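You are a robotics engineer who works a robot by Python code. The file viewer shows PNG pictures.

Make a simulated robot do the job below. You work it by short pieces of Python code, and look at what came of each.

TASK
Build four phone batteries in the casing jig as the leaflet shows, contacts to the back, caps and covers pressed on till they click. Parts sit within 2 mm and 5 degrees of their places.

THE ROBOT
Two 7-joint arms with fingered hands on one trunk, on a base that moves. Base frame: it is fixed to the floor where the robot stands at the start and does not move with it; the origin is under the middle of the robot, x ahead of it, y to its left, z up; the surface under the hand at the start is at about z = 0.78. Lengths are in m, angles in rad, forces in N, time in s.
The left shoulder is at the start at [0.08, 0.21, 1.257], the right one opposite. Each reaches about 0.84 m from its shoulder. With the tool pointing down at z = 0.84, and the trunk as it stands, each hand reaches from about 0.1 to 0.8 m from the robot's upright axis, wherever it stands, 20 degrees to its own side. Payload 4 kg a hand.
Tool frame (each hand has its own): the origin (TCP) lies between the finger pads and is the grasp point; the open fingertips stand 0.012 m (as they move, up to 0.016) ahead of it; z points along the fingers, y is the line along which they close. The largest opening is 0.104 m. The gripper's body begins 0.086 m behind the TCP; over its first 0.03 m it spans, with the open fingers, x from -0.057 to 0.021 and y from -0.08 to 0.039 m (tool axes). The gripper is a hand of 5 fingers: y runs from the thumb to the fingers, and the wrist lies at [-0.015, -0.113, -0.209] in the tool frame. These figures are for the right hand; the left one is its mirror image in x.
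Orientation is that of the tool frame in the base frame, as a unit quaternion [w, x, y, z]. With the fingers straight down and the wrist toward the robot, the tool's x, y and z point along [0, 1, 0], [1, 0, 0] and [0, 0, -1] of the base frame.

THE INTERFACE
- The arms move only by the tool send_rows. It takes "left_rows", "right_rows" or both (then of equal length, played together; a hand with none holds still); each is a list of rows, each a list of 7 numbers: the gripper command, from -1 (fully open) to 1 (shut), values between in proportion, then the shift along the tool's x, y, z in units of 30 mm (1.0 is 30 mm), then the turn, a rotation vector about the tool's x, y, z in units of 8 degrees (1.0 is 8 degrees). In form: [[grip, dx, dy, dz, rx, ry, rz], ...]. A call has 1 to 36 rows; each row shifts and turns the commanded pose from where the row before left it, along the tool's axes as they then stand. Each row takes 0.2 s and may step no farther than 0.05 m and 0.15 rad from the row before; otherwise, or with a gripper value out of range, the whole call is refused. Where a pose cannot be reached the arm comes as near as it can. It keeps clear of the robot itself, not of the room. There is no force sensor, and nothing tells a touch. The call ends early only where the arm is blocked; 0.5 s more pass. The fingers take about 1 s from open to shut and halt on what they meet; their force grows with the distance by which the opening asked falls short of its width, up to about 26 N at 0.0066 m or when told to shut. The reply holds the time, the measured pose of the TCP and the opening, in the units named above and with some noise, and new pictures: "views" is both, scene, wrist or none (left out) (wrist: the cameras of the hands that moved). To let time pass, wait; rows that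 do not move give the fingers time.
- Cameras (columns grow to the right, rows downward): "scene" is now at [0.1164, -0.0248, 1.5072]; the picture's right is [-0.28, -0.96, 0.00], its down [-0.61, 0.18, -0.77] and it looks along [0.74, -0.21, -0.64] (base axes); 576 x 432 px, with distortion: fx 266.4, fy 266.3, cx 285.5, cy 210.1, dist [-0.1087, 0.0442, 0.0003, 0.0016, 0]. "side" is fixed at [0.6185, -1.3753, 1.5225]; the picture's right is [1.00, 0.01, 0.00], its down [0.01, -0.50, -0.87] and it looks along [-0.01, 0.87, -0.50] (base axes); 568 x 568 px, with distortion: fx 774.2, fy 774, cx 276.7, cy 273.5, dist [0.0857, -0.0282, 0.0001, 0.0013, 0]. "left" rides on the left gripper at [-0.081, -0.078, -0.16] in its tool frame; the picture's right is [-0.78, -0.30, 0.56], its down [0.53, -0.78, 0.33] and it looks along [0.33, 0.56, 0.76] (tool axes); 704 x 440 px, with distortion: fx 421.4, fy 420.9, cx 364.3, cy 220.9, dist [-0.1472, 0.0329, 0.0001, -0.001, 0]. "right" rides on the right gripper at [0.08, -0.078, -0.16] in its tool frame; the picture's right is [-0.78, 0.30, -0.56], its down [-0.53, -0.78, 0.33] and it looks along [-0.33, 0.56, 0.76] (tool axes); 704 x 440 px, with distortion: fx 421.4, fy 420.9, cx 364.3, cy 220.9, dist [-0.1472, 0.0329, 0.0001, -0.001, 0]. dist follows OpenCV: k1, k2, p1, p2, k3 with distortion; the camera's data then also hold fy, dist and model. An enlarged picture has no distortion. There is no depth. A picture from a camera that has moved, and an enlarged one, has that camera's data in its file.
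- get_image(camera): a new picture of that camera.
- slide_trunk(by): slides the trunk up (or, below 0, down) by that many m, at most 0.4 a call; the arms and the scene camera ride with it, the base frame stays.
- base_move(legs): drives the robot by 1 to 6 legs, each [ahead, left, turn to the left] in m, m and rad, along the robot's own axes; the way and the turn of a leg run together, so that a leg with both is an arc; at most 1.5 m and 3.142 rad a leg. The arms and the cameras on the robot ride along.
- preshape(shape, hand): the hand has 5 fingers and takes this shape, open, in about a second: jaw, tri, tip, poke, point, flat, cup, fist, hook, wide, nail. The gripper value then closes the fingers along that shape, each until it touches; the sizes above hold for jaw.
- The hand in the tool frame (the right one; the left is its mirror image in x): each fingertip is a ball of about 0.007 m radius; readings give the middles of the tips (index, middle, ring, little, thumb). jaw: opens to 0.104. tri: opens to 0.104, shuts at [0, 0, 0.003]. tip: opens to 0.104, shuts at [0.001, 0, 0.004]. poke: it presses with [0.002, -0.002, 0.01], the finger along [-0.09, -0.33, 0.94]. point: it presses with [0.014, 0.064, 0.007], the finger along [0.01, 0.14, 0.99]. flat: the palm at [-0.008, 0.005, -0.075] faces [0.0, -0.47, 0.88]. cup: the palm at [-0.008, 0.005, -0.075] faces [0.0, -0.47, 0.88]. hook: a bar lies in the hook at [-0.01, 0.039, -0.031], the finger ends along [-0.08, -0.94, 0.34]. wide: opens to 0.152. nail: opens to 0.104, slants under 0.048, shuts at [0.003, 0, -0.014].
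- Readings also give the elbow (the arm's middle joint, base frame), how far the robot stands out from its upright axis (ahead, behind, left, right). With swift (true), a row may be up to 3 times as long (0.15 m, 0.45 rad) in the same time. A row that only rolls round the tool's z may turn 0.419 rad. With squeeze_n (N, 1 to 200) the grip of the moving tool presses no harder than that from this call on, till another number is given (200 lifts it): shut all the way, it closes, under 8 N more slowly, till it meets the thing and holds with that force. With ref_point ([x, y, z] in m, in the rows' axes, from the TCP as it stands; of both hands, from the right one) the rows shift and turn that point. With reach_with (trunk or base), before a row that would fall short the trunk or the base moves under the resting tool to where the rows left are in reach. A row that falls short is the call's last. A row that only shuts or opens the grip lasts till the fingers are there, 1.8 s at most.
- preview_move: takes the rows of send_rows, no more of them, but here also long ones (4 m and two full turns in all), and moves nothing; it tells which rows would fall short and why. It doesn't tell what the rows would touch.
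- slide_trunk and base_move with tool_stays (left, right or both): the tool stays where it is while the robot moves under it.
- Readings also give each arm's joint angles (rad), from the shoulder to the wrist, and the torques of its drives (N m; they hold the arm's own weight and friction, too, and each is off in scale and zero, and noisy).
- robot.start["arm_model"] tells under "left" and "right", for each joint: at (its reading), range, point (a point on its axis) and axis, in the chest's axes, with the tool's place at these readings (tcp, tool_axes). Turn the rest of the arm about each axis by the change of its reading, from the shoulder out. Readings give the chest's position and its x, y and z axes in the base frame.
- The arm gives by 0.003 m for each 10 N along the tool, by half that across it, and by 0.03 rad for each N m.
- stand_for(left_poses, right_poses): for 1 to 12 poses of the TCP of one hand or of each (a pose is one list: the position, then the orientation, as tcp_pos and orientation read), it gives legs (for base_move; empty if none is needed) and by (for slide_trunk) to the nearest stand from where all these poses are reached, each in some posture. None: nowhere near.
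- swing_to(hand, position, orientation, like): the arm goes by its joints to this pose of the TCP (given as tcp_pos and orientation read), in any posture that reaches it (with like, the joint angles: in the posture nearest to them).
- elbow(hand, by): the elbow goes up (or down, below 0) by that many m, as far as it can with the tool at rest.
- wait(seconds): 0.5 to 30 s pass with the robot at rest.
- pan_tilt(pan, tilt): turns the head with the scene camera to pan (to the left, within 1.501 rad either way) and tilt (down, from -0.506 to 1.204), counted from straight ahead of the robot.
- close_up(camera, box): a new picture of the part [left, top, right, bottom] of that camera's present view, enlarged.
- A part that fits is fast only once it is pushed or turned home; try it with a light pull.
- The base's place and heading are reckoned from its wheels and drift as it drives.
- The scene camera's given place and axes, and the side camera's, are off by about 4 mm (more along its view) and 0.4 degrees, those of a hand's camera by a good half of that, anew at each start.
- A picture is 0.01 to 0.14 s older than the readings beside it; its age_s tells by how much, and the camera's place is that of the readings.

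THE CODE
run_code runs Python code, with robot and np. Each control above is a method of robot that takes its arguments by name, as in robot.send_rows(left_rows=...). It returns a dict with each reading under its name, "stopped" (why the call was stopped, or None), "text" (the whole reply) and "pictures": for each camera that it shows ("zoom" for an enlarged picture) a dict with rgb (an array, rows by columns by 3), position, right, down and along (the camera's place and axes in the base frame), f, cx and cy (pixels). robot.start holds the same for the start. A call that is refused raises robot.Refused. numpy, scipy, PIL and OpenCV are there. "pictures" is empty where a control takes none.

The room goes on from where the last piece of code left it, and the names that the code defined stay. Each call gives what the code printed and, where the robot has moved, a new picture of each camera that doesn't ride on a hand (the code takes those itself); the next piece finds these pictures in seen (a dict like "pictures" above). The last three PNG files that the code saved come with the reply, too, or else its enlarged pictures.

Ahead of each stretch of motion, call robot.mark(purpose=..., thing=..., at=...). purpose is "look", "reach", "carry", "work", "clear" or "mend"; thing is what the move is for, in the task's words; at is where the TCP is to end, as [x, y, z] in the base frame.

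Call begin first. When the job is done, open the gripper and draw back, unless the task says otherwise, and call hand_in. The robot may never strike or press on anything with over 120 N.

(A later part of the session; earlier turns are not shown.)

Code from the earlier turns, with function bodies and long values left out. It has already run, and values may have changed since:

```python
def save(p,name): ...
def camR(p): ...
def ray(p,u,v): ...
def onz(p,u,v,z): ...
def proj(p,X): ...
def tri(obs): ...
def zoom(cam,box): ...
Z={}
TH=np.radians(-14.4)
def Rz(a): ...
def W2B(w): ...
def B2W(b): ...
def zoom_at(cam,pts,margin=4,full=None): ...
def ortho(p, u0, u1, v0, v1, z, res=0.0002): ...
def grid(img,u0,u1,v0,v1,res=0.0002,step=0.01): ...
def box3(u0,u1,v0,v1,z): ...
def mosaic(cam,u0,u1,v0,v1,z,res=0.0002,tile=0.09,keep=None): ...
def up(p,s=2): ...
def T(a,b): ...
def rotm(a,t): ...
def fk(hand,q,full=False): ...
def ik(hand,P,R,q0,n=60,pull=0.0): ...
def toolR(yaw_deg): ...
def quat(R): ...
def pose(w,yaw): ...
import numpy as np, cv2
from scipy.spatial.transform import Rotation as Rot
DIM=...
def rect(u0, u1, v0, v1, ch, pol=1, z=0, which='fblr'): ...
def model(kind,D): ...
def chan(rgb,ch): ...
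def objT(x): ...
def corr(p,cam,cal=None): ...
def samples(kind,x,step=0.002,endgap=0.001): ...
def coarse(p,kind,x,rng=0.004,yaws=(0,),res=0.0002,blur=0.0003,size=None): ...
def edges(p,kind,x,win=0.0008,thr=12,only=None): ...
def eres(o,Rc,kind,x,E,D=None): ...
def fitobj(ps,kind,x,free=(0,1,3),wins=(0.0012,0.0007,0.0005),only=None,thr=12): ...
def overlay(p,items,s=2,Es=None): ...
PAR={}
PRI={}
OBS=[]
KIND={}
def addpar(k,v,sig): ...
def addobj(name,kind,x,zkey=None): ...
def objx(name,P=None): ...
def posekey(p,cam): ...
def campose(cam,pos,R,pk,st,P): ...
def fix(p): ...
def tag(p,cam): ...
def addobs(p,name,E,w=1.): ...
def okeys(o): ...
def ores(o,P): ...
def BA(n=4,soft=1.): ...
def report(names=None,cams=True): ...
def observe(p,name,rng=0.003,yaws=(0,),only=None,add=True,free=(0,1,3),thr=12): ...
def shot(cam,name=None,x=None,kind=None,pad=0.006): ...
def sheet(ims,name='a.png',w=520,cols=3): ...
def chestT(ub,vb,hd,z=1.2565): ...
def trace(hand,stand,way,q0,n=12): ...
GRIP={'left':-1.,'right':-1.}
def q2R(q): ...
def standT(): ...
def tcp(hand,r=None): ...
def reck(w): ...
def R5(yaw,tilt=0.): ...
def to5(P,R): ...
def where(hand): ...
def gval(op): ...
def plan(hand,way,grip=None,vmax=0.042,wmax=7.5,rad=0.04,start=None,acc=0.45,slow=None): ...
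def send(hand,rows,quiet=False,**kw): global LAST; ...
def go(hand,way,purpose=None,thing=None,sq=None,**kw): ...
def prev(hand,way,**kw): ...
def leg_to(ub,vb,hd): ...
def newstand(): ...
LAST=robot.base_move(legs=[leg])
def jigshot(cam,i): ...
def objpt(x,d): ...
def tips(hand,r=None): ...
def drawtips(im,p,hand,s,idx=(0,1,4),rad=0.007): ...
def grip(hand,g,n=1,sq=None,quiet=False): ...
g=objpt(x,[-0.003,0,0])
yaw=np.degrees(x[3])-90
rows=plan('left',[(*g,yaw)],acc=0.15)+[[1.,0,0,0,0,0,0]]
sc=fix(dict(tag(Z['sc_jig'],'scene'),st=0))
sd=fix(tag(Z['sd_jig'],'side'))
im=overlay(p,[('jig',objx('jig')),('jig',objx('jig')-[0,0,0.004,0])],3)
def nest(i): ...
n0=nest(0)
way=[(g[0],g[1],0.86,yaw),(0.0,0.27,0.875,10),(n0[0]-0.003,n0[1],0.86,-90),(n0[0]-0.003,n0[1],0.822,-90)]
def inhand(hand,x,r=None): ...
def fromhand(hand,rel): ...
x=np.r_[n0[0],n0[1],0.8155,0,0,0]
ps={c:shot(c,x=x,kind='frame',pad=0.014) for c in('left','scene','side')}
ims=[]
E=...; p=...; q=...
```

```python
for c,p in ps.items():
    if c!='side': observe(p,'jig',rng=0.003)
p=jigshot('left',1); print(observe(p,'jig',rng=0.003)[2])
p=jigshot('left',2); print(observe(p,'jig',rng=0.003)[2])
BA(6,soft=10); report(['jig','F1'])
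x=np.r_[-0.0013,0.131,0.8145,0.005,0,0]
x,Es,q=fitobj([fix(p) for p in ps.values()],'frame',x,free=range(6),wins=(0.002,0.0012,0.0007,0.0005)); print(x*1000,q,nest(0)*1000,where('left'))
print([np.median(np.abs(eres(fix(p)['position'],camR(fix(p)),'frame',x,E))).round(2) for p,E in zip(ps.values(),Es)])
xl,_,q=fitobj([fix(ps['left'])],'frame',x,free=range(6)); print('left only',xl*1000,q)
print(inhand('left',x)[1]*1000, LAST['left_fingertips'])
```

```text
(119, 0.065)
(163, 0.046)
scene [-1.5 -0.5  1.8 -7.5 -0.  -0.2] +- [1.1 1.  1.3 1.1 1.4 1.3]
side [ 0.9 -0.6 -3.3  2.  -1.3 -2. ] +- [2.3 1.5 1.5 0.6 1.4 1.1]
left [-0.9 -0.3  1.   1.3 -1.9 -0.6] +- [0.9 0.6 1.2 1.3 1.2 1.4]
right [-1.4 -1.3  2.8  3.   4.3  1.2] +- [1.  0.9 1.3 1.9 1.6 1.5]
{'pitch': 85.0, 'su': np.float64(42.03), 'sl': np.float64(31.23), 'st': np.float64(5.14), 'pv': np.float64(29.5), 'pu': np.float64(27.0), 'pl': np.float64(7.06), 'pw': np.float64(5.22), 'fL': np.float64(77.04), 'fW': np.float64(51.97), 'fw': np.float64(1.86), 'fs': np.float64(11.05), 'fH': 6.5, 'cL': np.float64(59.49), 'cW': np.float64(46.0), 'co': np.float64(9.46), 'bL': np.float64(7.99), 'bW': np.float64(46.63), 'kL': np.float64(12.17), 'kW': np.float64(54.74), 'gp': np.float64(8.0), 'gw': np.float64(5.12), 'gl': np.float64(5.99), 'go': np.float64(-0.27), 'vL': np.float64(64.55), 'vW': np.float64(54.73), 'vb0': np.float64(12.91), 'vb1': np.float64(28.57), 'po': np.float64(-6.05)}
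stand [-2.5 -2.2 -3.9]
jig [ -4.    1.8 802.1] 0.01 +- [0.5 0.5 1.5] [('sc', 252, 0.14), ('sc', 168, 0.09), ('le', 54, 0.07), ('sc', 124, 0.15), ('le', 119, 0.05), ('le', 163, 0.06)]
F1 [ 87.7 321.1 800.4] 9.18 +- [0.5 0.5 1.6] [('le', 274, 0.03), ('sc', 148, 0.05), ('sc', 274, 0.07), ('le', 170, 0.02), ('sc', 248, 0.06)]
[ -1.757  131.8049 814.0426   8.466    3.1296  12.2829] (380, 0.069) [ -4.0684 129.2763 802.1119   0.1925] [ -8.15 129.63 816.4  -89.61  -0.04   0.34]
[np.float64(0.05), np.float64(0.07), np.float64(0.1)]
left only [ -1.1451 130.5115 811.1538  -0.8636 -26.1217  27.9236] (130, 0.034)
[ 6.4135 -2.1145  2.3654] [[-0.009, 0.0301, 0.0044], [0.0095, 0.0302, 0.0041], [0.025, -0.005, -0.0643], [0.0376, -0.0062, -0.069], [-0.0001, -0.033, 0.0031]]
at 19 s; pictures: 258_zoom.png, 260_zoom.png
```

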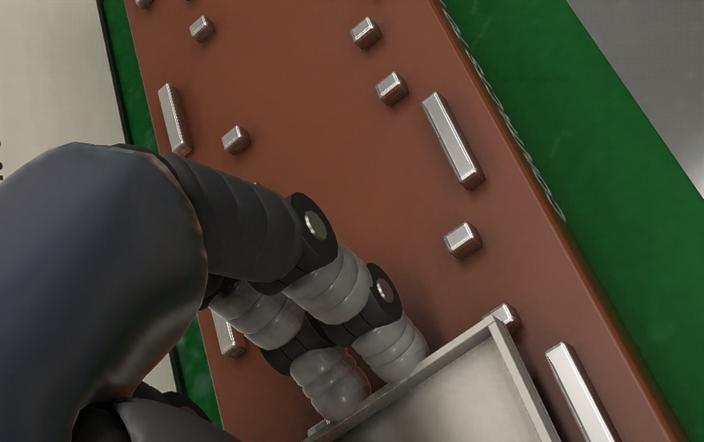

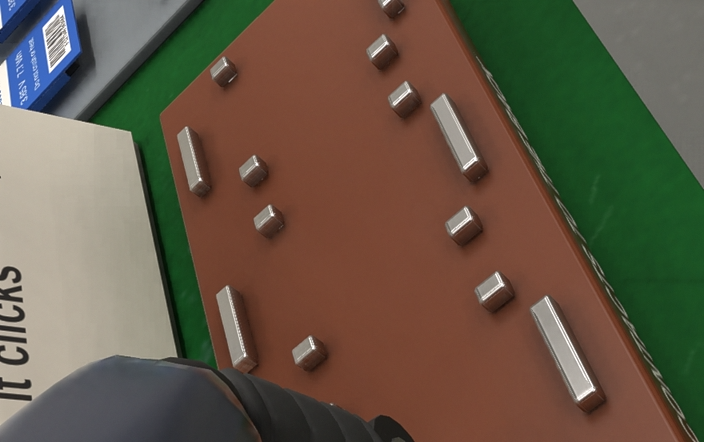

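```python
def target5(hand,x,xt,tilt=False):
    # TCP pose that brings the held part from pose x to pose xt (position and yaw)
    P,R=tcp(hand); w=to5(P,R); dy=(xt[3]-x[3]+np.pi)%(2*np.pi)-np.pi
    d=Rz(dy)@(w[:3]-x[:3]); return np.r_[xt[:3]+d,w[3]+np.degrees(dy),w[4]]
def measure(hand,kind,x,cams,refs=('jig',),free=range(6),pad=0.014,rng=0.0,show=True,wins=(0.0015,0.001,0.0007,0.0005),only=None):
    x=np.r_[x,np.zeros(6-len(x))]; ps=[shot(c,x=x,kind=kind,pad=pad) for c in cams]
    for p in ps:
        if p['cam']!='side':
            for n in refs: observe(p,n,rng=0.002)
    if refs: BA(4,soft=1)
    fp=[fix(p) for p in ps]
    if rng: x[:4]=coarse(fp[0],kind,x[:4],rng=rng,yaws=np.radians([-2,-1,0,1,2]))
    x,Es,q=fitobj(fp,kind,x,free=free,wins=wins,only=only)
    print(kind,'u v z',(x[:3]*1000).round(2),'yaw,tilts',np.degrees(x[3:]).round(2),[(p['cam'],len(E),float(np.median(np.abs(eres(p['position'],camR(p),kind,x,E))).round(2)) if len(E) else 0) for p,E in zip(fp,Es)])
    if show:
        ims=[]
        for p,E in zip(fp,Es):
            im=overlay(p,[(kind,x)],2); R,t=objT(x); c=proj(p,np.array([m[0] for m in model(kind,DIM)])@R.T+t)*2
            m=c.mean(0); h=max(np.ptp(c[:,0]),np.ptp(c[:,1]))*0.65; ims.append(im.crop((m[0]-h,m[1]-h*.85,m[0]+h,m[1]+h*.85)))
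        sheet(ims,'a.png',w=520)
    global PS; PS=ps
    return x
xt=nest(0); xt[2]=0.8105
go('left',[target5('left',x,xt)],'carry','frame',acc=0.1)
x=measure('left','frame',xt,('left','scene','side')); print(nest(0)*1000,inhand('left',x)[1]*1000)
```

```text
left 2 rows t=19.3 [ -8.73 127.01 813.1  -90.53  -0.08  -0.24] open 0.0471 elb [-0.27  0.36  0.99] q [-1.3  -0.41  1.    1.86  0.95 -1.41 -1.25] chest z 1.2559
frame u v z [ -3.6  128.92 811.34] yaw,tilts [-0.3  -0.42  1.13] [('left', 129, 0.07), ('scene', 107, 0.07), ('side', 141, 0.08)]
[ -4.1468 129.0692 802.2247   0.3019] [ 5.1517 -1.9663  1.7411]
at 19 s; pictures: scene, side, a.png
```

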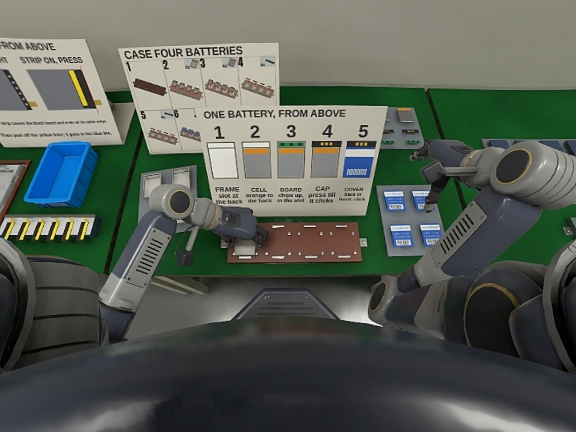

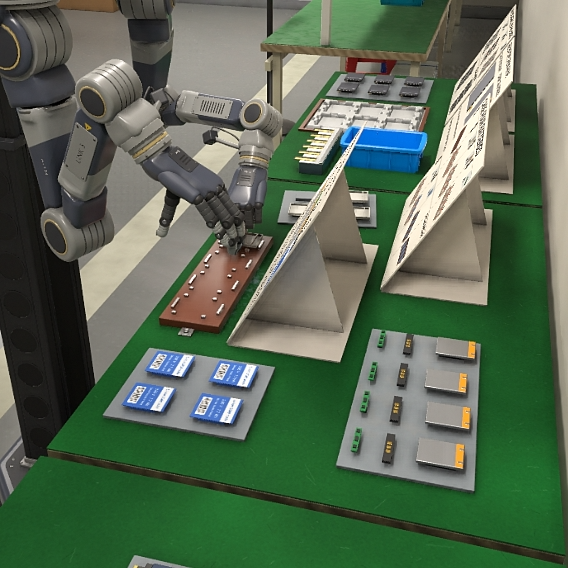

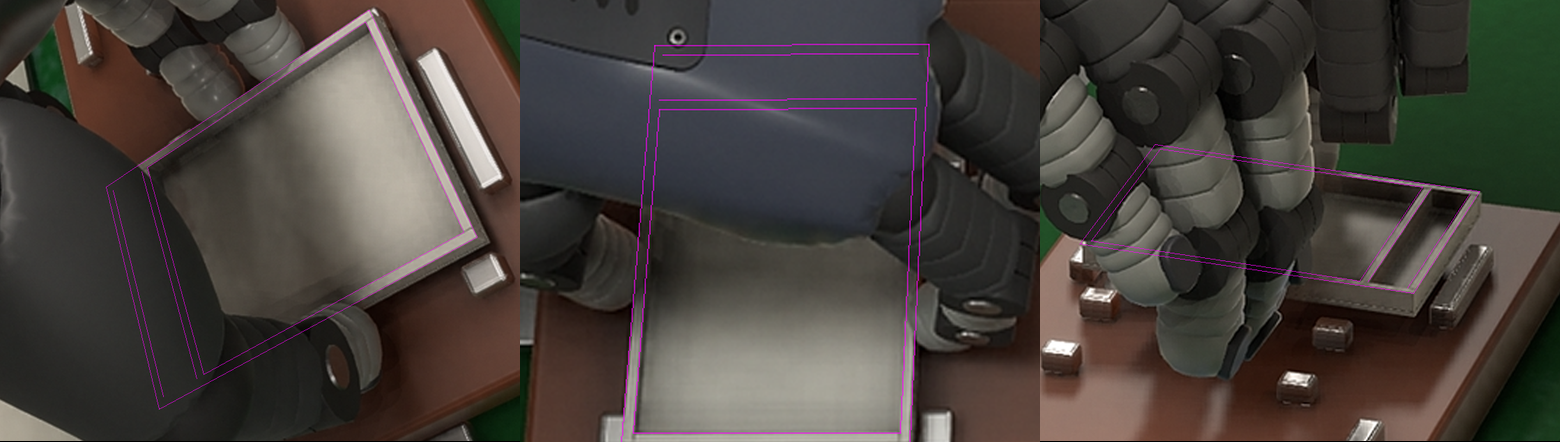

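```python
pp=np.array([[PAR[k[:2]+(i,)] for i in range(6)] for k in PAR if k[0]=='P' and k[2]==0]); print((pp*1000).round(1))
def rel(hand,steps,g=None):
    # steps: list of (du,dv,dz,dyaw deg) in the work frame, one row each, small
    P,R=tcp(hand); rows=[]
    for s in steps:
        s=np.r_[s,np.zeros(4-len(s))]
        rows.append([float(a) for a in [GRIP[hand] if g is None else g]+list(R.T@Rz(TH)@s[:3]/0.03)+list(R.T@np.array([0,0,s[3]/8]))])
    return rows
def delta(hand,x,xt):
    w=to5(*tcp(hand)); t=target5(hand,x,xt); return (t-w)[:4]
xt=nest(0); xt[2]=0.8058; d=delta('left',x,xt); print(d*1000)
robot.mark(purpose='carry',thing='frame',at=reck(target5('left',x,xt)[:3]))
send('left',rel('left',[(d[0],d[1],0,d[3]),(0,0,d[2]*.4),(0,0,d[2]*.35),(0,0,d[2]*.25)]))
x=measure('left','frame',xt,('left','scene','side')); print(nest(0)*1000,inhand('left',x)[1]*1000)
```

```text
[[-0.  -0.  -0.   0.1 -0.1 -0.3]
 [ 0.  -0.  -0.   0.3  0.1 -0.1]
 [ 0.  -0.   0.   0.4  0.4 -0.4]
 [-0.   0.  -0.1  0.2  0.3 -0.3]
 [-0.  -0.1 -0.1  0.5 -0.8 -0. ]
 [-0.  -0.1 -0.1  0.4  0.6  0.4]
 [-0.   0.  -0.  -0.4 -0.2  0.3]
 [ 0.4  0.1  0.3 -0.2  1.1  0.7]
 [ 0.  -0.1  0.1 -0.  -0.2  0.2]
 [-0.   0.1  0.1 -0.4 -0.3 -0.2]
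 [-0.4 -0.1 -0.2 -0.4 -1.2 -1.2]
 [-0.2 -0.2 -0.1  0.7 -0.2  0.5]
 [-0.   0.  -0.  -0.5 -0.2  0.1]
 [ 0.2  0.2  0.1 -0.6  1.   0.2]]
[ -0.5403   0.1237  -5.543  315.3278]
left 4 rows t=20.9 [-10.68 127.24 808.1  -89.85  -0.2   -0.26] open 0.0471 elb [-0.28  0.36  0.99] q [-1.29 -0.41  0.98  1.85  0.95 -1.38 -1.25] chest z 1.256
frame u v z [ -3.9  128.5  806.27] yaw,tilts [ 0.28 -0.42  0.8 ] [('left', 124, 0.07), ('scene', 100, 0.07), ('side', 165, 0.11)]
[ -4.1391 128.9242 802.234    0.2702] [ 6.8658 -1.2953  1.8013]
at 21 s; pictures: scene, side, a.png
```

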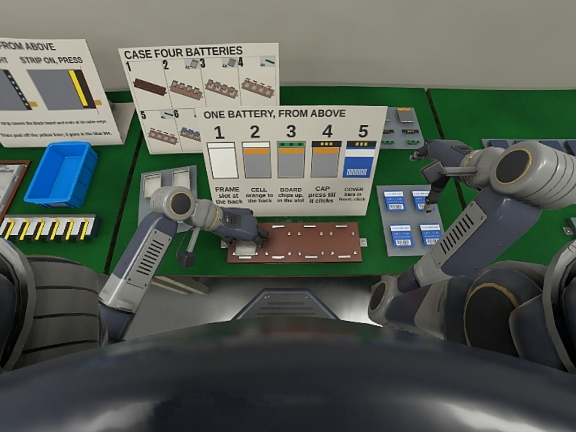

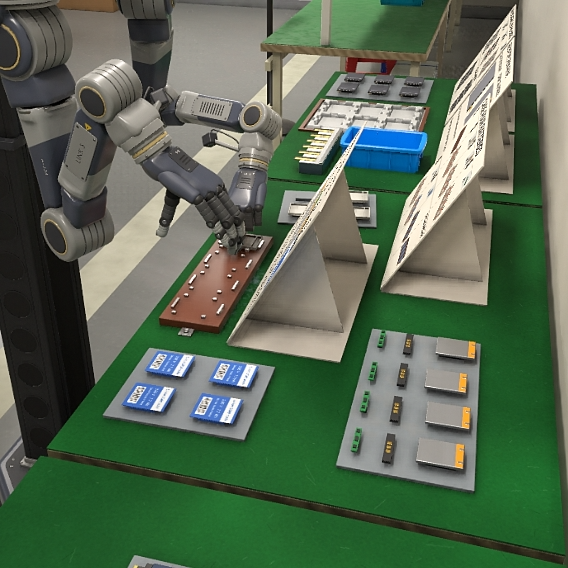

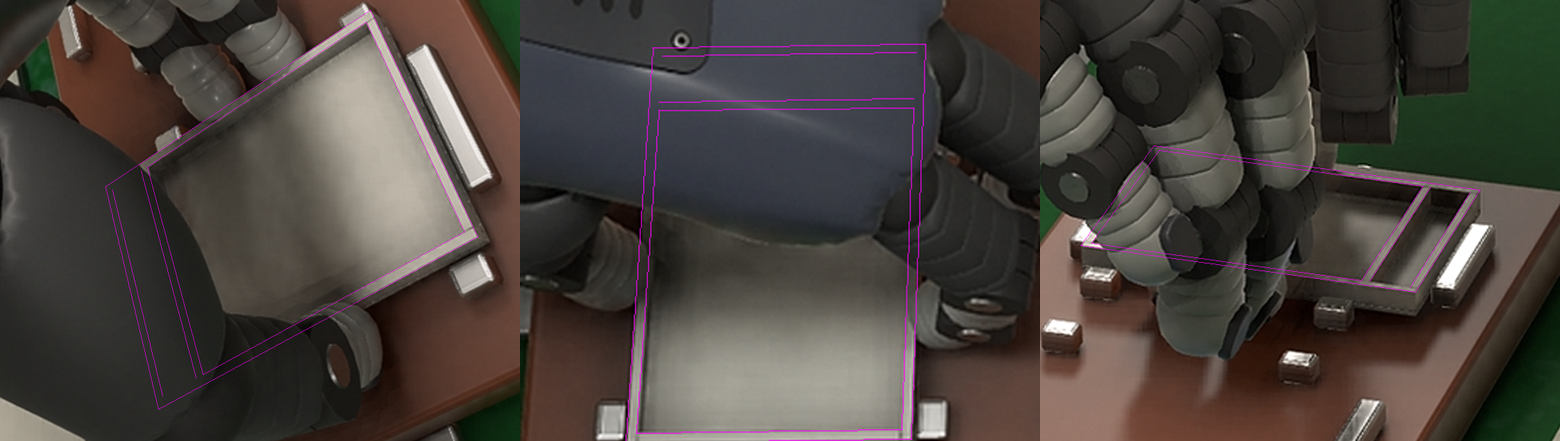

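```python
EST={}
def tcp(hand,r=None):
    Q,t=standT()
    if r is None and hand in EST: P,R=EST[hand]
    else: r=r or LAST; P,R=np.array(r[hand+'_tcp_pos']),q2R(r[hand+'_orientation'])
    return Q@P+t,Q@R
def tips(hand):
    P,R=tcp(hand); return B2W(np.array(LAST[hand+'_fingertips'])@R.T+P)
def send(hand,rows,quiet=False,gain=None,**kw):
    global LAST
    P,R=EST.get(hand) or (np.array(LAST[hand+'_tcp_pos']),q2R(LAST[hand+'_orientation'])); L=0
    for r_ in rows:
        P=P+R@np.array(r_[1:4])*0.03; R=R@Rot.from_rotvec(np.radians(8)*np.array(r_[4:7])).as_matrix(); L+=np.linalg.norm(r_[1:4])*0.03
    for i in range(0,len(rows),36):
        LAST=robot.send_rows(**{hand+'_rows':rows[i:i+36]},**kw); GRIP[hand]=rows[i:i+36][-1][0]
        if LAST['stopped']: EST.pop(hand,None); print('STOPPED',LAST['stopped']); print(LAST['text']); raise RuntimeError('stopped')
    dP=np.array(LAST[hand+'_tcp_pos'])-P; dR=Rot.from_matrix(R.T@q2R(LAST[hand+'_orientation'])).as_rotvec()
    k=gain if gain is not None else (0.7 if L>0.1 else 0.4); kr=gain if gain is not None else 0.3
    EST[hand]=(P+k*dP,R@Rot.from_rotvec(kr*dR).as_matrix())
    if not quiet: print(hand,len(rows),'rows t=%.1f'%LAST['time'],where(hand),'dev',(Rz(TH).T@dP*1000).round(1),np.degrees(dR).round(1),'open',LAST[hand+'_gripper_width'],'elb',B2W(LAST[hand+'_elbow']).round(2),'q',np.round(LAST[hand+'_joint angles'],2))
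    return LAST
P,R=tcp('left'); w=to5(P,R); Q,t=standT(); EST['left']=(Q.T@(W2B([-0.0100,w[1],w[2]])-t),Q.T@R5(-90.0,0.0))
def release(hand,op,thing,lift=0.03):
    w=to5(*tcp(hand)); robot.mark(purpose='clear',thing=thing,at=reck(w[:3]+[0,0,lift]))
    return grip(hand,gval(op))
def frame_grasp(n):
    x=objx(n); g=objpt(x,[-0.004,0,0]); g[2]=x[2]+0.0020; return g,np.degrees(x[3])-90
release('left',0.064,'frame')
x=measure('left','frame',np.r_[nest(0)[:2],0.8035,0],('left','scene','side'),refs=()); print(nest(0)*1000)
```

```text
left 1 rows t=22.4 [-10.37 127.3  807.94 -89.95  -0.06  -0.08] dev [-0.9  0.3 -0.4] [-0.3 -0.2 -0.2] open 0.0639 elb [-0.27  0.36  0.99] q [-1.29 -0.41  0.98  1.85  0.95 -1.38 -1.25]
frame u v z [ -3.89 128.78 803.29] yaw,tilts [ 0.03  0.71 -0.11] [('left', 158, 0.12), ('scene', 118, 0.45), ('side', 144, 0.13)]
[ -4.1391 128.9242 802.234    0.2702]
at 22 s; pictures: scene, side, a.png
```

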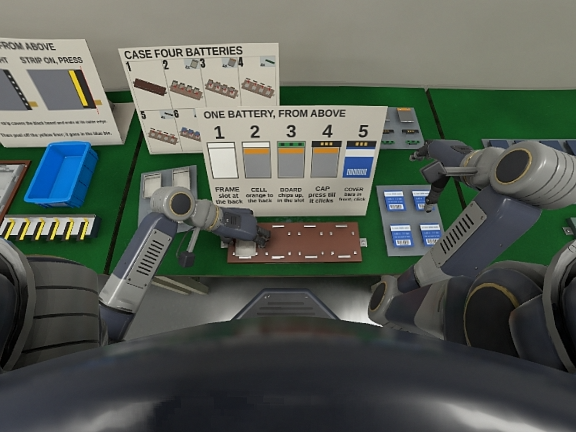

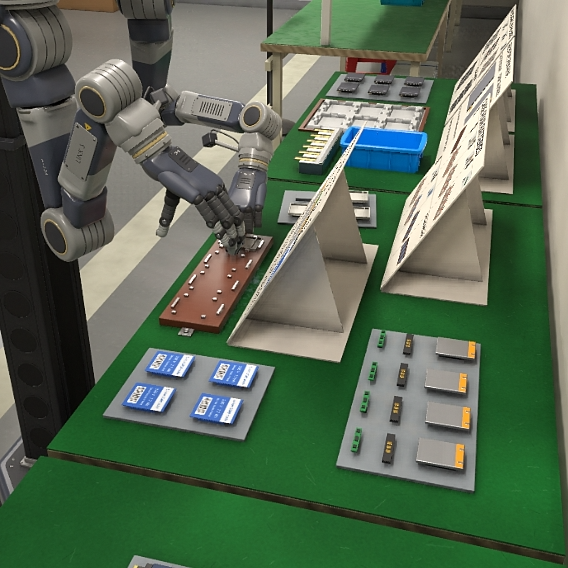

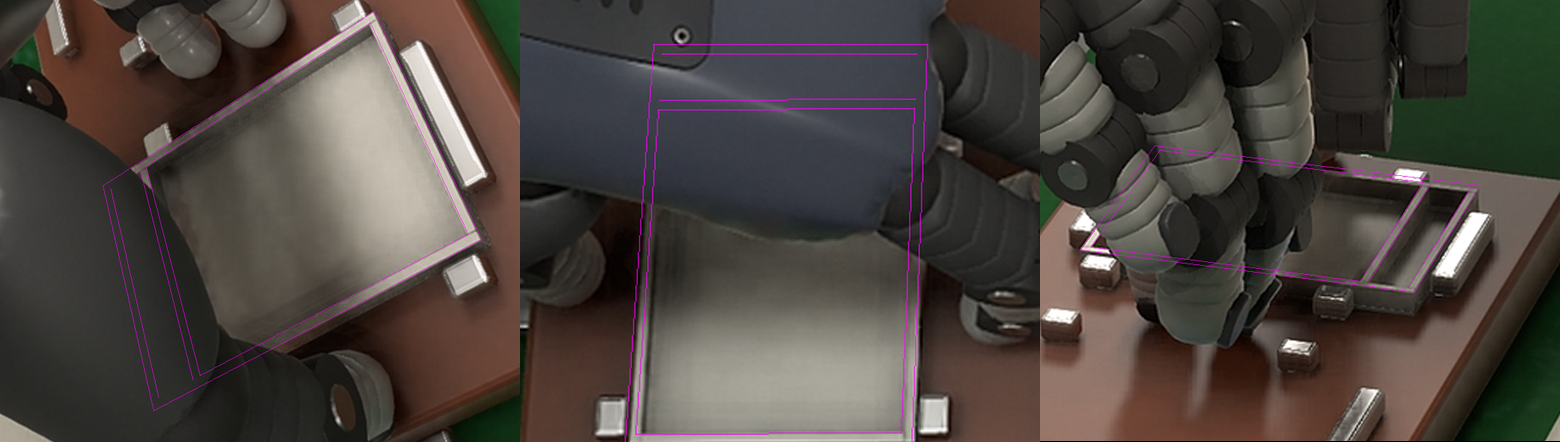

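```python
# readings are a little noisier than assumed
def addobs(p,name,E,w=1.):
    if len(E)<6: return
    cam=p['cam']; pk=posekey(p,cam)
    if cam!='side':
        for i in range(6): addpar(('P',pk,i),0,0.0005 if i<3 else (0.002 if cam!='scene' else 0.001))
    dist=np.linalg.norm(W2B(objx(name)[:3])-p['position'])
    sig=max(0.08,dist/p['f']*1000*0.6)*max(1,np.sqrt(len(E)/12))/w*(2 if name=='jig' else 1)
    OBS.append(dict(cam=cam,pos=np.array(p['position']),R=camR(p),pk=pk,st=p['st'],name=name,E=E,sig=sig,c=max(0.1,dist/p['f']*1000*0.5)))
for k in PRI:
    if k[0]=='P': PRI[k]=(0.,0.0005 if k[2]<3 else (0.002 if k[1][0]!='scene' else 0.001))
for o in OBS:
    if o['name']=='jig': o['sig']*=2
def look(name,cams,rng=0.003,pad=0.012,yaws=(0,),show=None,w=1):
    for c in cams:
        p=shot(c,name,pad=pad); x,E,q=observe(p,name,rng=rng,yaws=yaws,add=False); addobs(p,name,E,w)
        print(' ',name,c,((x-objx(name))*1000).round(1),q)
        if show is not None: show.append(overlay(fix(p),[(KIND[name],x)],1))
        if name[0]=='N' and c!='side': observe(p,'jig',rng=0.002)
g,yaw=frame_grasp('F1'); w=to5(*tcp('left'))
go('left',[(w[0],w[1],0.845,-90),(0.02,0.29,0.85,-84),(g[0],g[1],0.845,yaw),(g[0],g[1],g[2]+0.02,yaw)],'reach','frame',grip=gval(0.066),rad=0.025)
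addobj('N0','frame',np.r_[nest(0)[:2],0.8033,0],'seat'); ims=[]
look('F1',['left'],show=ims); look('N0',['scene','side'],show=ims)
BA(5,soft=5); report(['F1','N0','jig'],cams=False); sheet(ims); print(where('left'))
```

```text
left 9 rows t=25.3 [ 85.35 319.97 821.56 -80.87   0.03   0.  ] dev [ 2.2 -0.3 -0.9] [0.  0.1 0.2] open 0.0665 elb [-0.22  0.42  1.01] q [-1.68 -0.65  1.74  1.44  1.29 -1.53 -1.53]
  F1 left [-1.6 -1.   0.  -0.4] (211, 0.048)
  N0 scene [ 0.1 -0.8  0.   1.8] (274, 0.058)
  N0 side [ 0.1 -1.   0.   3.3] (170, 0.074)
F1 [ 87.1 320.9 800.6] 9.22 +- [0.6 0.5 1.6] [('le', 274, 0.03), ('sc', 148, 0.06), ('sc', 274, 0.07), ('le', 170, 0.02), ('sc', 248, 0.05), ('le', 211, 0.05)]
N0 [ -4.2 129.  802.7] 0.13 +- [0.6 0.6 1.5] [('sc', 274, 0.03), ('si', 170, 0.06)]
jig [ -4.1   1.9 802.1] 0.04 +- [0.6 0.5 1.5] [('le', 163, 0.06), ('le', 61, 0.11), ('sc', 121, 0.15), ('le', 63, 0.18), ('sc', 119, 0.12), ('sc', 168, 0.12)]
[ 85.13 320.28 821.56 -80.87   0.03   0.  ]
at 25 s; pictures: scene, side, a.png
```

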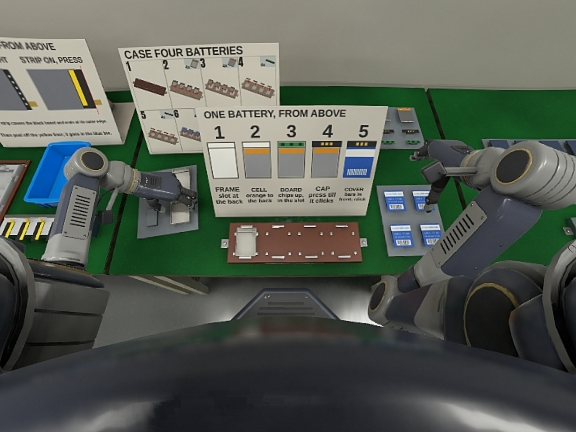

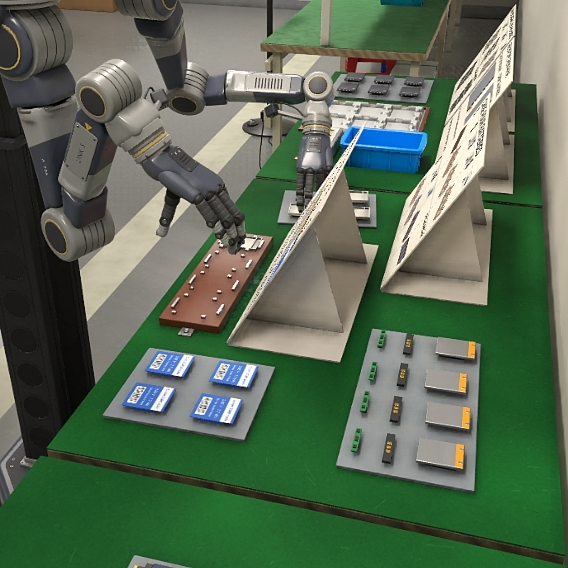

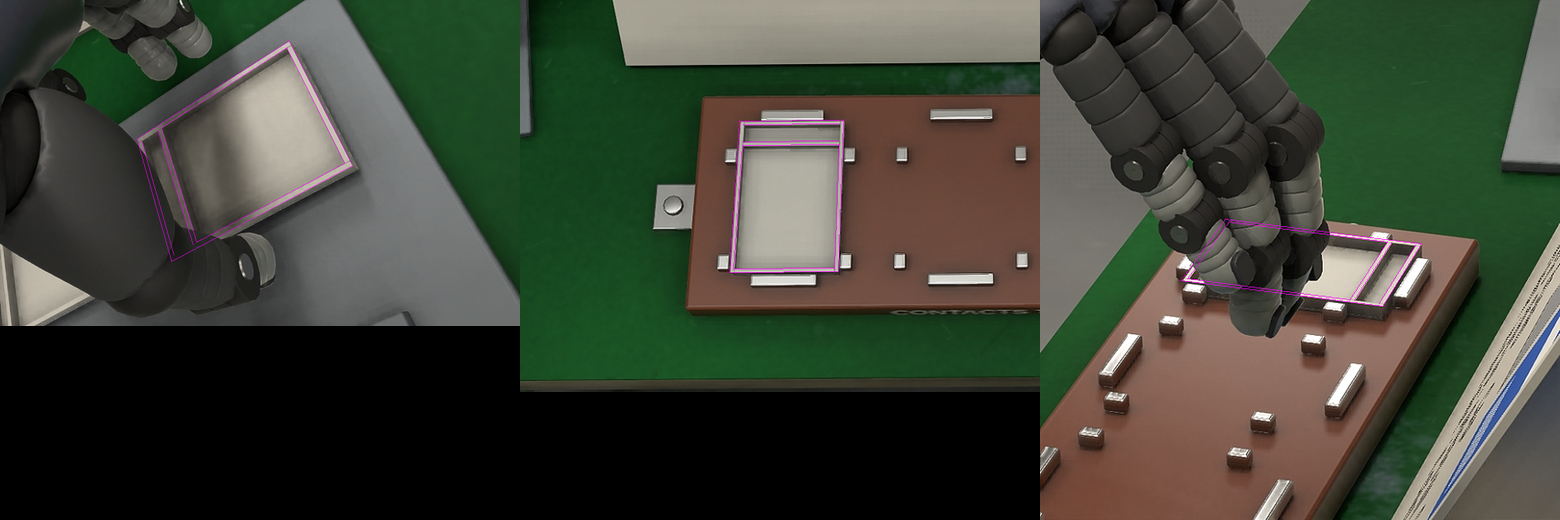

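```python
def pick(hand,g,yaw,thing,tilt=0,sq=6):
    rows=plan(hand,[(*g,yaw,tilt)],acc=0.15)+[[1.,0,0,0,0,0,0]]
    robot.mark(purpose='reach',thing=thing,at=reck(g)); send(hand,rows,squeeze_n=sq)
def held(hand,n,show=True):
    p=shot(hand,n,pad=0.012); x,E,q=observe(p,n,rng=0.003,yaws=(-2,-1,0,1,2),add=False); print(' held',((x-objx(n))*1000).round(1),q)
    if show: drawtips(overlay(fix(p),[(KIND[n],x)],1),fix(p),hand,1).save('b.png')
    # relative to the raw reading, from which the picture's place comes too
    return inhand(hand,x,LAST)
def tcp_for(rel_,xt,yaw0,tilt=0.):
    R=R5(yaw0,tilt); Ro=Rz(TH).T@R@rel_[0]; dy=(xt[3]-np.arctan2(Ro[1,0],Ro[0,0])+np.pi)%(2*np.pi)-np.pi
    yaw=yaw0+np.degrees(dy); R=R5(yaw,tilt); return np.r_[B2W(W2B(xt[:3])-R@rel_[1]),yaw,tilt]
g,yaw=frame_grasp('F1'); pick('left',g,yaw,'frame'); rl=held('left','F1'); print(rl[1]*1000)
assert 0.044<LAST['left_gripper_width']<0.052
xt=nest(1); xt[2]=0.8115; t=tcp_for(rl,xt,-90)
way=[(g[0],g[1],0.845,yaw),(0.0,0.26,0.85,-87),(t[0],t[1],0.845,t[3]),t]
go('left',way,'carry','frame',rad=0.025,slow=0.25)
x=measure('left','frame',fromhand('left',rl),('left','scene','side'),refs=('jig','N0'),rng=0.003); print(nest(1)*1000,inhand('left',x)[1]*1000)
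```

```text
left 5 rows t=27.8 [ 82.66 321.09 803.08 -80.77   0.04  -0.03] dev [-1.2  2.2  1.2] [-0.1  0.1 -0. ] open 0.0481 elb [-0.23  0.41  1.01] q [-1.66 -0.63  1.72  1.4   1.27 -1.5  -1.57]
 held [ 1.1  0.1  0.  -7.8] (142, 0.076)
[5.9858 2.3967 3.224 ]
left 12 rows t=30.5 [-10.89  45.45 814.78 -89.44  -0.04   0.03] dev [-1.1 -1.8  0.1] [ 0.1 -0.1 -0.1] open 0.0477 elb [-0.25  0.32  0.97] q [-1.42 -0.24  0.92  1.85  0.74 -1.36 -1.04]
frame u v z [ -4.9   44.63 811.49] yaw,tilts [ 0.25 -1.02  0.62] [('left', 133, 0.05), ('scene', 61, 0.1), ('side', 48, 0.23)]
[ -3.9436  44.1768 801.9562   1.1772] [6.0551 0.9205 3.2813]
at 31 s; pictures: scene, side, b.png, a.png
```

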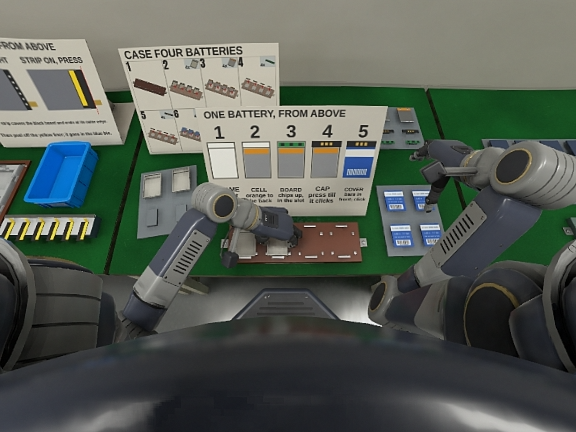

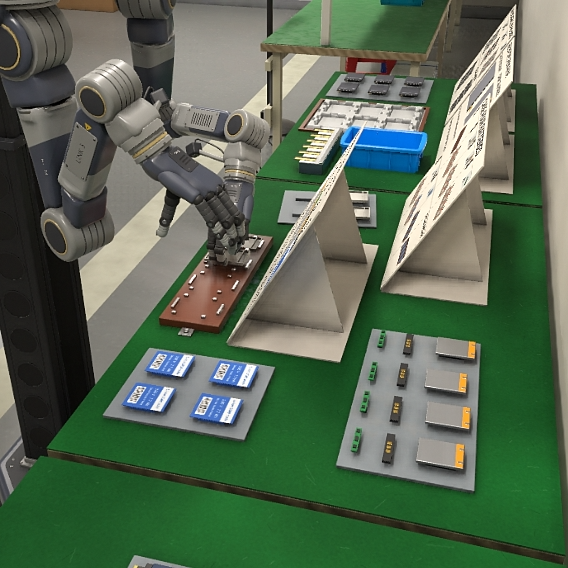

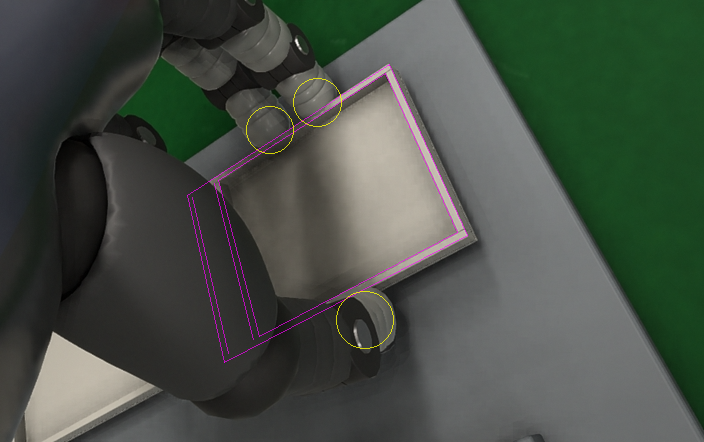

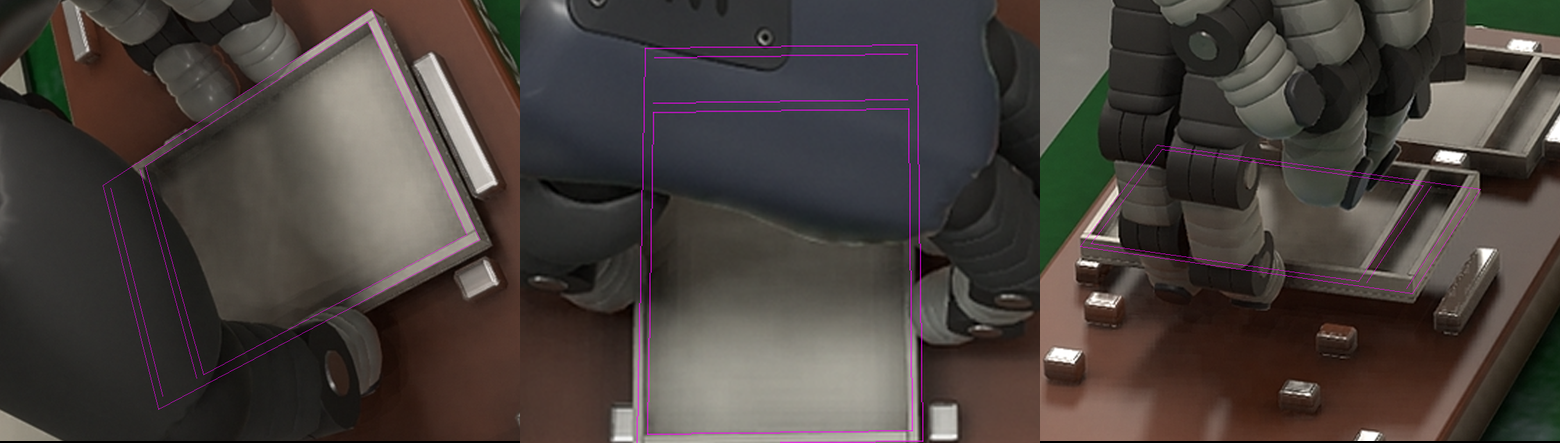

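```python
def score(fp,kind,x,Es):
    s=0
    for p,E in zip(fp,Es):
        if len(E):
            r=eres(p['position'],camR(p),kind,x,E); s+=(np.exp(-(r/0.2)**2)*np.sqrt(np.minimum(E[:,6],80)/80)).sum()
    return s
def solve(fp,kind,x,free=range(6),dzs=(-4,-2,0,2,4),rng=0.003,only=None):
    best=None; x=np.r_[x,np.zeros(6-len(x))]
    if rng: x[:4]=coarse(fp[0],kind,x[:4],rng=rng,yaws=np.radians([-2,-1,0,1,2]))
    d=B2W(fp[0]['position'])-x[:3]; d/=d[2]
    for dz in dzs:
        y=x.copy(); y[:3]+=d*dz*1e-3
        y,_,_=fitobj(fp,kind,y,free=[f for f in free if f<4],wins=(0.0015,0.001),only=only)
        y,Es,q=fitobj(fp,kind,y,free=free,wins=(0.001,0.0006,0.0005),only=only); s=score(fp,kind,y,Es)
        if best is None or s>best[0]: best=(s,y,Es)
    return best[1],best[2]
def show(fp,kind,x,name='a.png',extra=(),k=0.65):
    ims=[]
    for p in fp:
        im=overlay(p,[(kind,x)]+list(extra),2); R,t=objT(x); c=proj(p,np.array([m[0] for m in model(kind,DIM)])@R.T+t)*2
        m=(c.max(0)+c.min(0))/2; h=max(np.ptp(c[:,0]),np.ptp(c[:,1]))*k; ims.append(im.crop((m[0]-h,m[1]-h*.85,m[0]+h,m[1]+h*.85)))
    sheet(ims,name,w=520)
def measure(hand,kind,x,cams,refs=('jig',),free=range(6),pad=0.014,rng=0.003,dzs=(-4,-2,0,2,4),only=None,ps=None,name='a.png'):
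    global PS
    if ps is None:
        ps=[shot(c,x=x,kind=kind,pad=pad) for c in cams]
        for p in ps:
            if p['cam']!='side':
                for n in refs: observe(p,n,rng=0.002)
        if refs: BA(4,soft=1)
    PS=ps; fp=[fix(p) for p in ps]; x,Es=solve(fp,kind,x,free,dzs,rng,only)
    print(kind,'u v z',(x[:3]*1000).round(2),'yaw,tilts',np.degrees(x[3:]).round(2),[(p['cam'],len(E),float(np.median(np.abs(eres(p['position'],camR(p),kind,x,E))).round(2)) if len(E) else 0) for p,E in zip(fp,Es)])
    show(fp,kind,x,name); return x
x=measure('left','frame',x,None,ps=PS); print(nest(1)*1000,inhand('left',x)[1]*1000,LAST['left_fingertips'])
```

```text
frame u v z [ -5.53  45.84 814.24] yaw,tilts [ 0.68  0.36 -0.09] [('left', 129, 0.05), ('scene', 108, 0.08), ('side', 165, 0.09)]
[ -3.9436  44.1768 801.9562   1.1772] [ 5.4343 -0.2976  0.5317] [[-0.0081, 0.0301, 0.0034], [0.0089, 0.0298, 0.0028], [0.025, -0.0049, -0.0644], [0.0369, -0.0059, -0.0711], [0.0004, -0.0341, 0.0022]]
at 31 s; pictures: a.png
```

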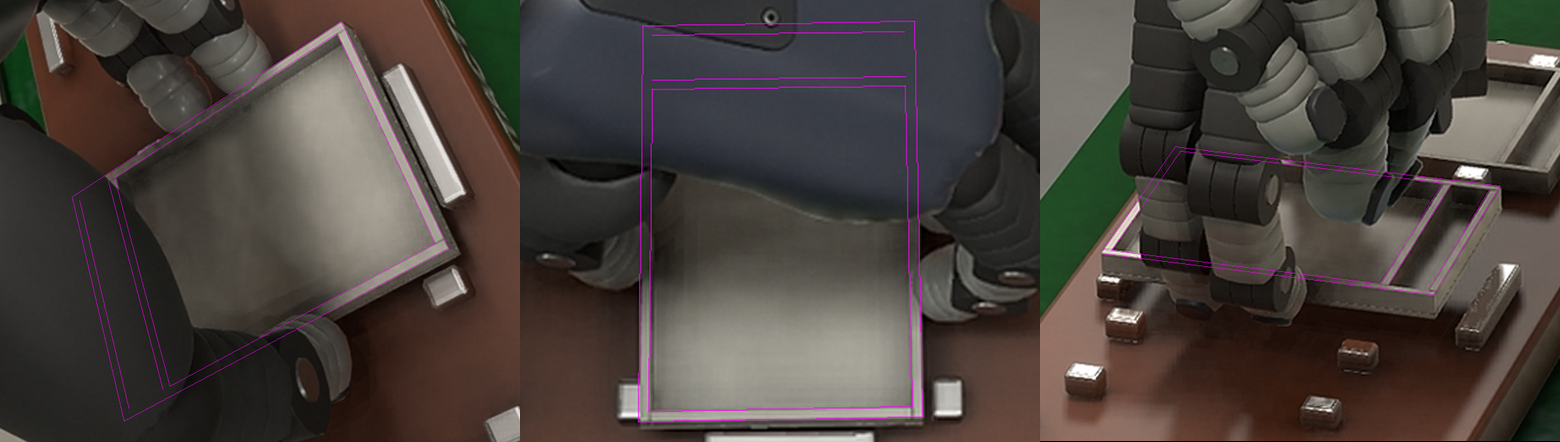

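```python
def shift(hand,x,xt,thing,first=None):
    d=delta(hand,x,xt); robot.mark(purpose='carry',thing=thing,at=reck(target5(hand,x,xt)[:3])); r0=inhand(hand,x)
    if first is None: steps=[d*0.6,d*0.4]
    else: steps=[(d[0],d[1],first,d[3])]+[(0,0,(d[2]-first)*k) for k in(.4,.35,.25)]
    send(hand,rel(hand,steps)); y=np.array(x); y[:4]=xt[:4]; return y
xt=nest(1); xt[2]=0.8105; x=shift('left',x,xt,'frame')
x=measure('left','frame',x,('left','scene','side'),refs=('jig','N0'),dzs=(-1,0,1)); print(nest(1)*1000)
```

```text
left 2 rows t=31.4 [ -9.82  44.15 810.82 -90.    -0.03   0.06] dev [-1.1  0.7 -0.5] [ 0.1  0.  -0.2] open 0.0477 elb [-0.25  0.31  0.97] q [-1.42 -0.23  0.92  1.83  0.74 -1.36 -1.06]
frame u v z [ -3.85  44.95 809.2 ] yaw,tilts [ 0.13  0.25 -0.02] [('left', 130, 0.04), ('scene', 109, 0.08), ('side', 157, 0.07)]
[ -4.0351  44.116  801.8977   1.052 ]
at 31 s; pictures: scene, side, a.png
```

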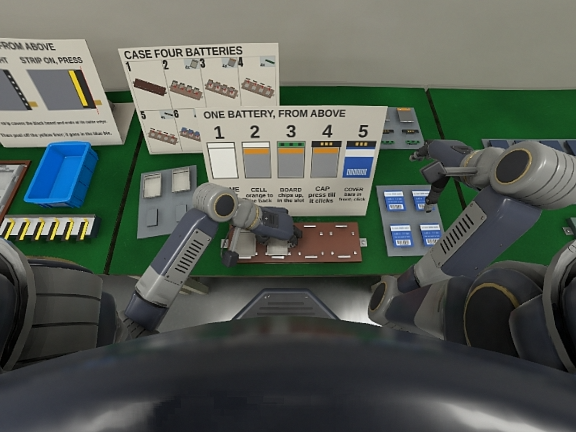

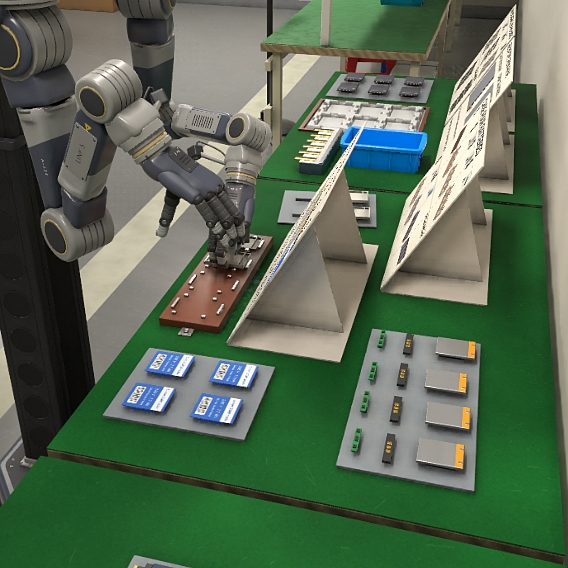

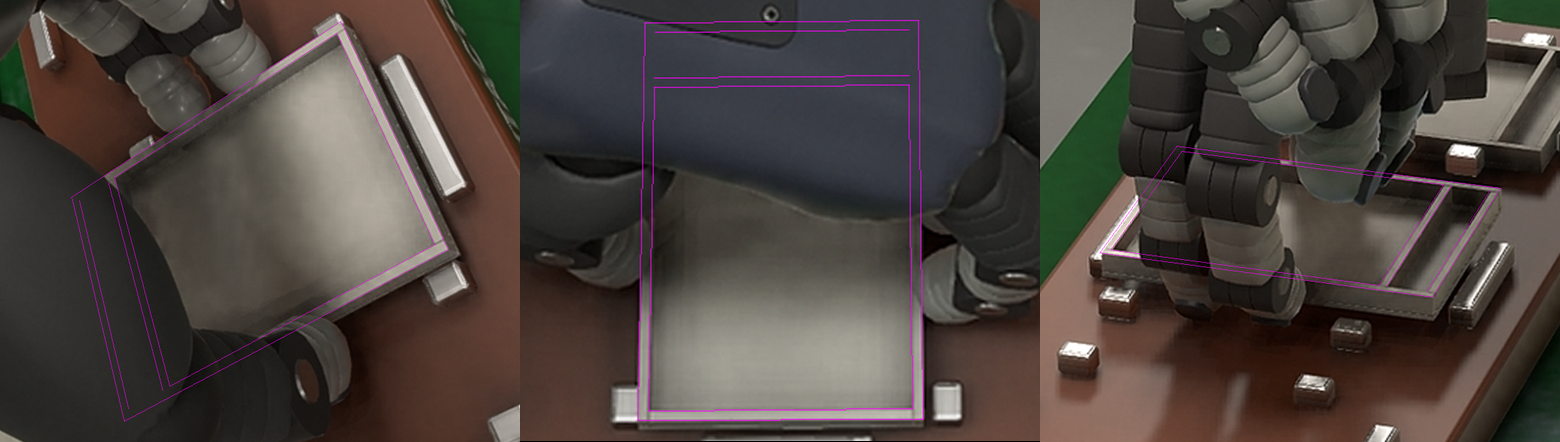

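```python
xt=nest(1); xt[2]=0.8060; x=shift('left',x,xt,'frame',first=0)
x=measure('left','frame',x,('left','scene','side'),refs=('jig','N0'),dzs=(-1,0,1)); print(nest(1)*1000)
```

```text
left 4 rows t=32.8 [ -9.73  43.4  807.53 -89.99  -0.02   0.04] dev [ 0.6  0.2 -0.2] [-0.1  0.  -0.2] open 0.0476 elb [-0.25  0.31  0.97] q [-1.42 -0.23  0.92  1.82  0.74 -1.34 -1.06]
frame u v z [ -3.96  44.1  805.71] yaw,tilts [-0.48  0.19  0.01] [('left', 131, 0.04), ('scene', 104, 0.07), ('side', 158, 0.09)]
[ -3.9947  44.1061 801.9008   1.1662]
at 33 s; pictures: scene, side, a.png
```

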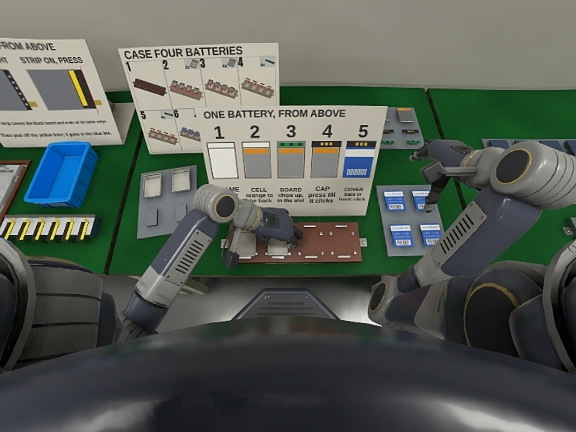

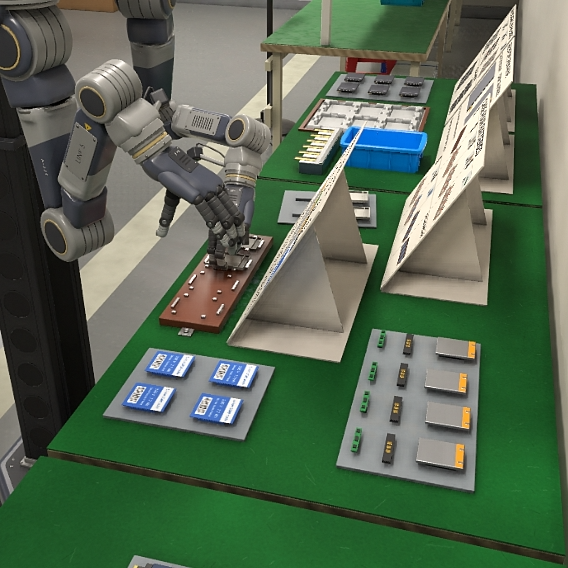

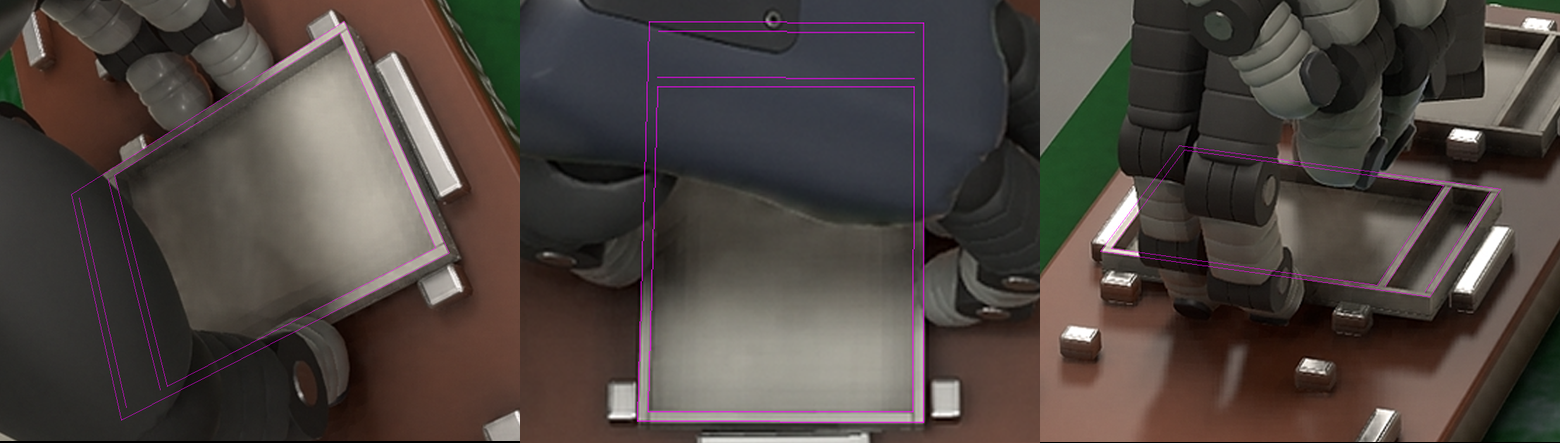

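```python
release('left',0.064,'frame')
def way_to_frame(n):
    g,yaw=frame_grasp(n); w=to5(*tcp('left'))
    return [(w[0],w[1],0.845,-90),(0.01,0.30,0.85,-86),(g[0],g[1],0.845,yaw),(g[0],g[1],g[2]+0.02,yaw)]
prev('left',way_to_frame('F2')+[(*frame_grasp('F2')[0],-81)],rad=0.03); prev('left',way_to_frame('F4')+[(*frame_grasp('F4')[0],-81)],rad=0.03)
```

```text
left 1 rows t=34.3 [ -9.59  43.49 807.44 -89.94  -0.02   0.06] dev [ 0.4  0.2 -0.2] [ 0.1  0.  -0.2] open 0.0641 elb [-0.25  0.31  0.97] q [-1.42 -0.23  0.92  1.82  0.74 -1.34 -1.06]
14 left hand would fall short: row 11, 12, 13 (row 11: joint 1 at its end (1 is at the shoulder); short by 0.012 m and 0.0 rad; another posture of the arm reaches the last pose; with reach_with the robot looks for a place from which the rows are in reach)
left fingertips at the last pose, as now bent (base frame): [[0.752, 0.139, 0.799], [0.769, 0.137, 0.799], [0.789, 0.182, 0.861], [0.8, 0.181, 0.866], [0.768, 0.217, 0.8]]
15 left hand would fall short: row 13, 14 (row 13: joint 1 at its end (1 is at the shoulder); short by 0.039 m and 0.017 rad; another posture of the arm reaches the last pose; with reach_with the robot looks for a place from which the rows are in reach)
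left fingertips at the last pose, as now bent (base frame): [[0.755, 0.226, 0.799], [0.772, 0.225, 0.799], [0.792, 0.269, 0.861], [0.803, 0.269, 0.866], [0.771, 0.304, 0.8]]
at 34 s; pictures: scene, side
```

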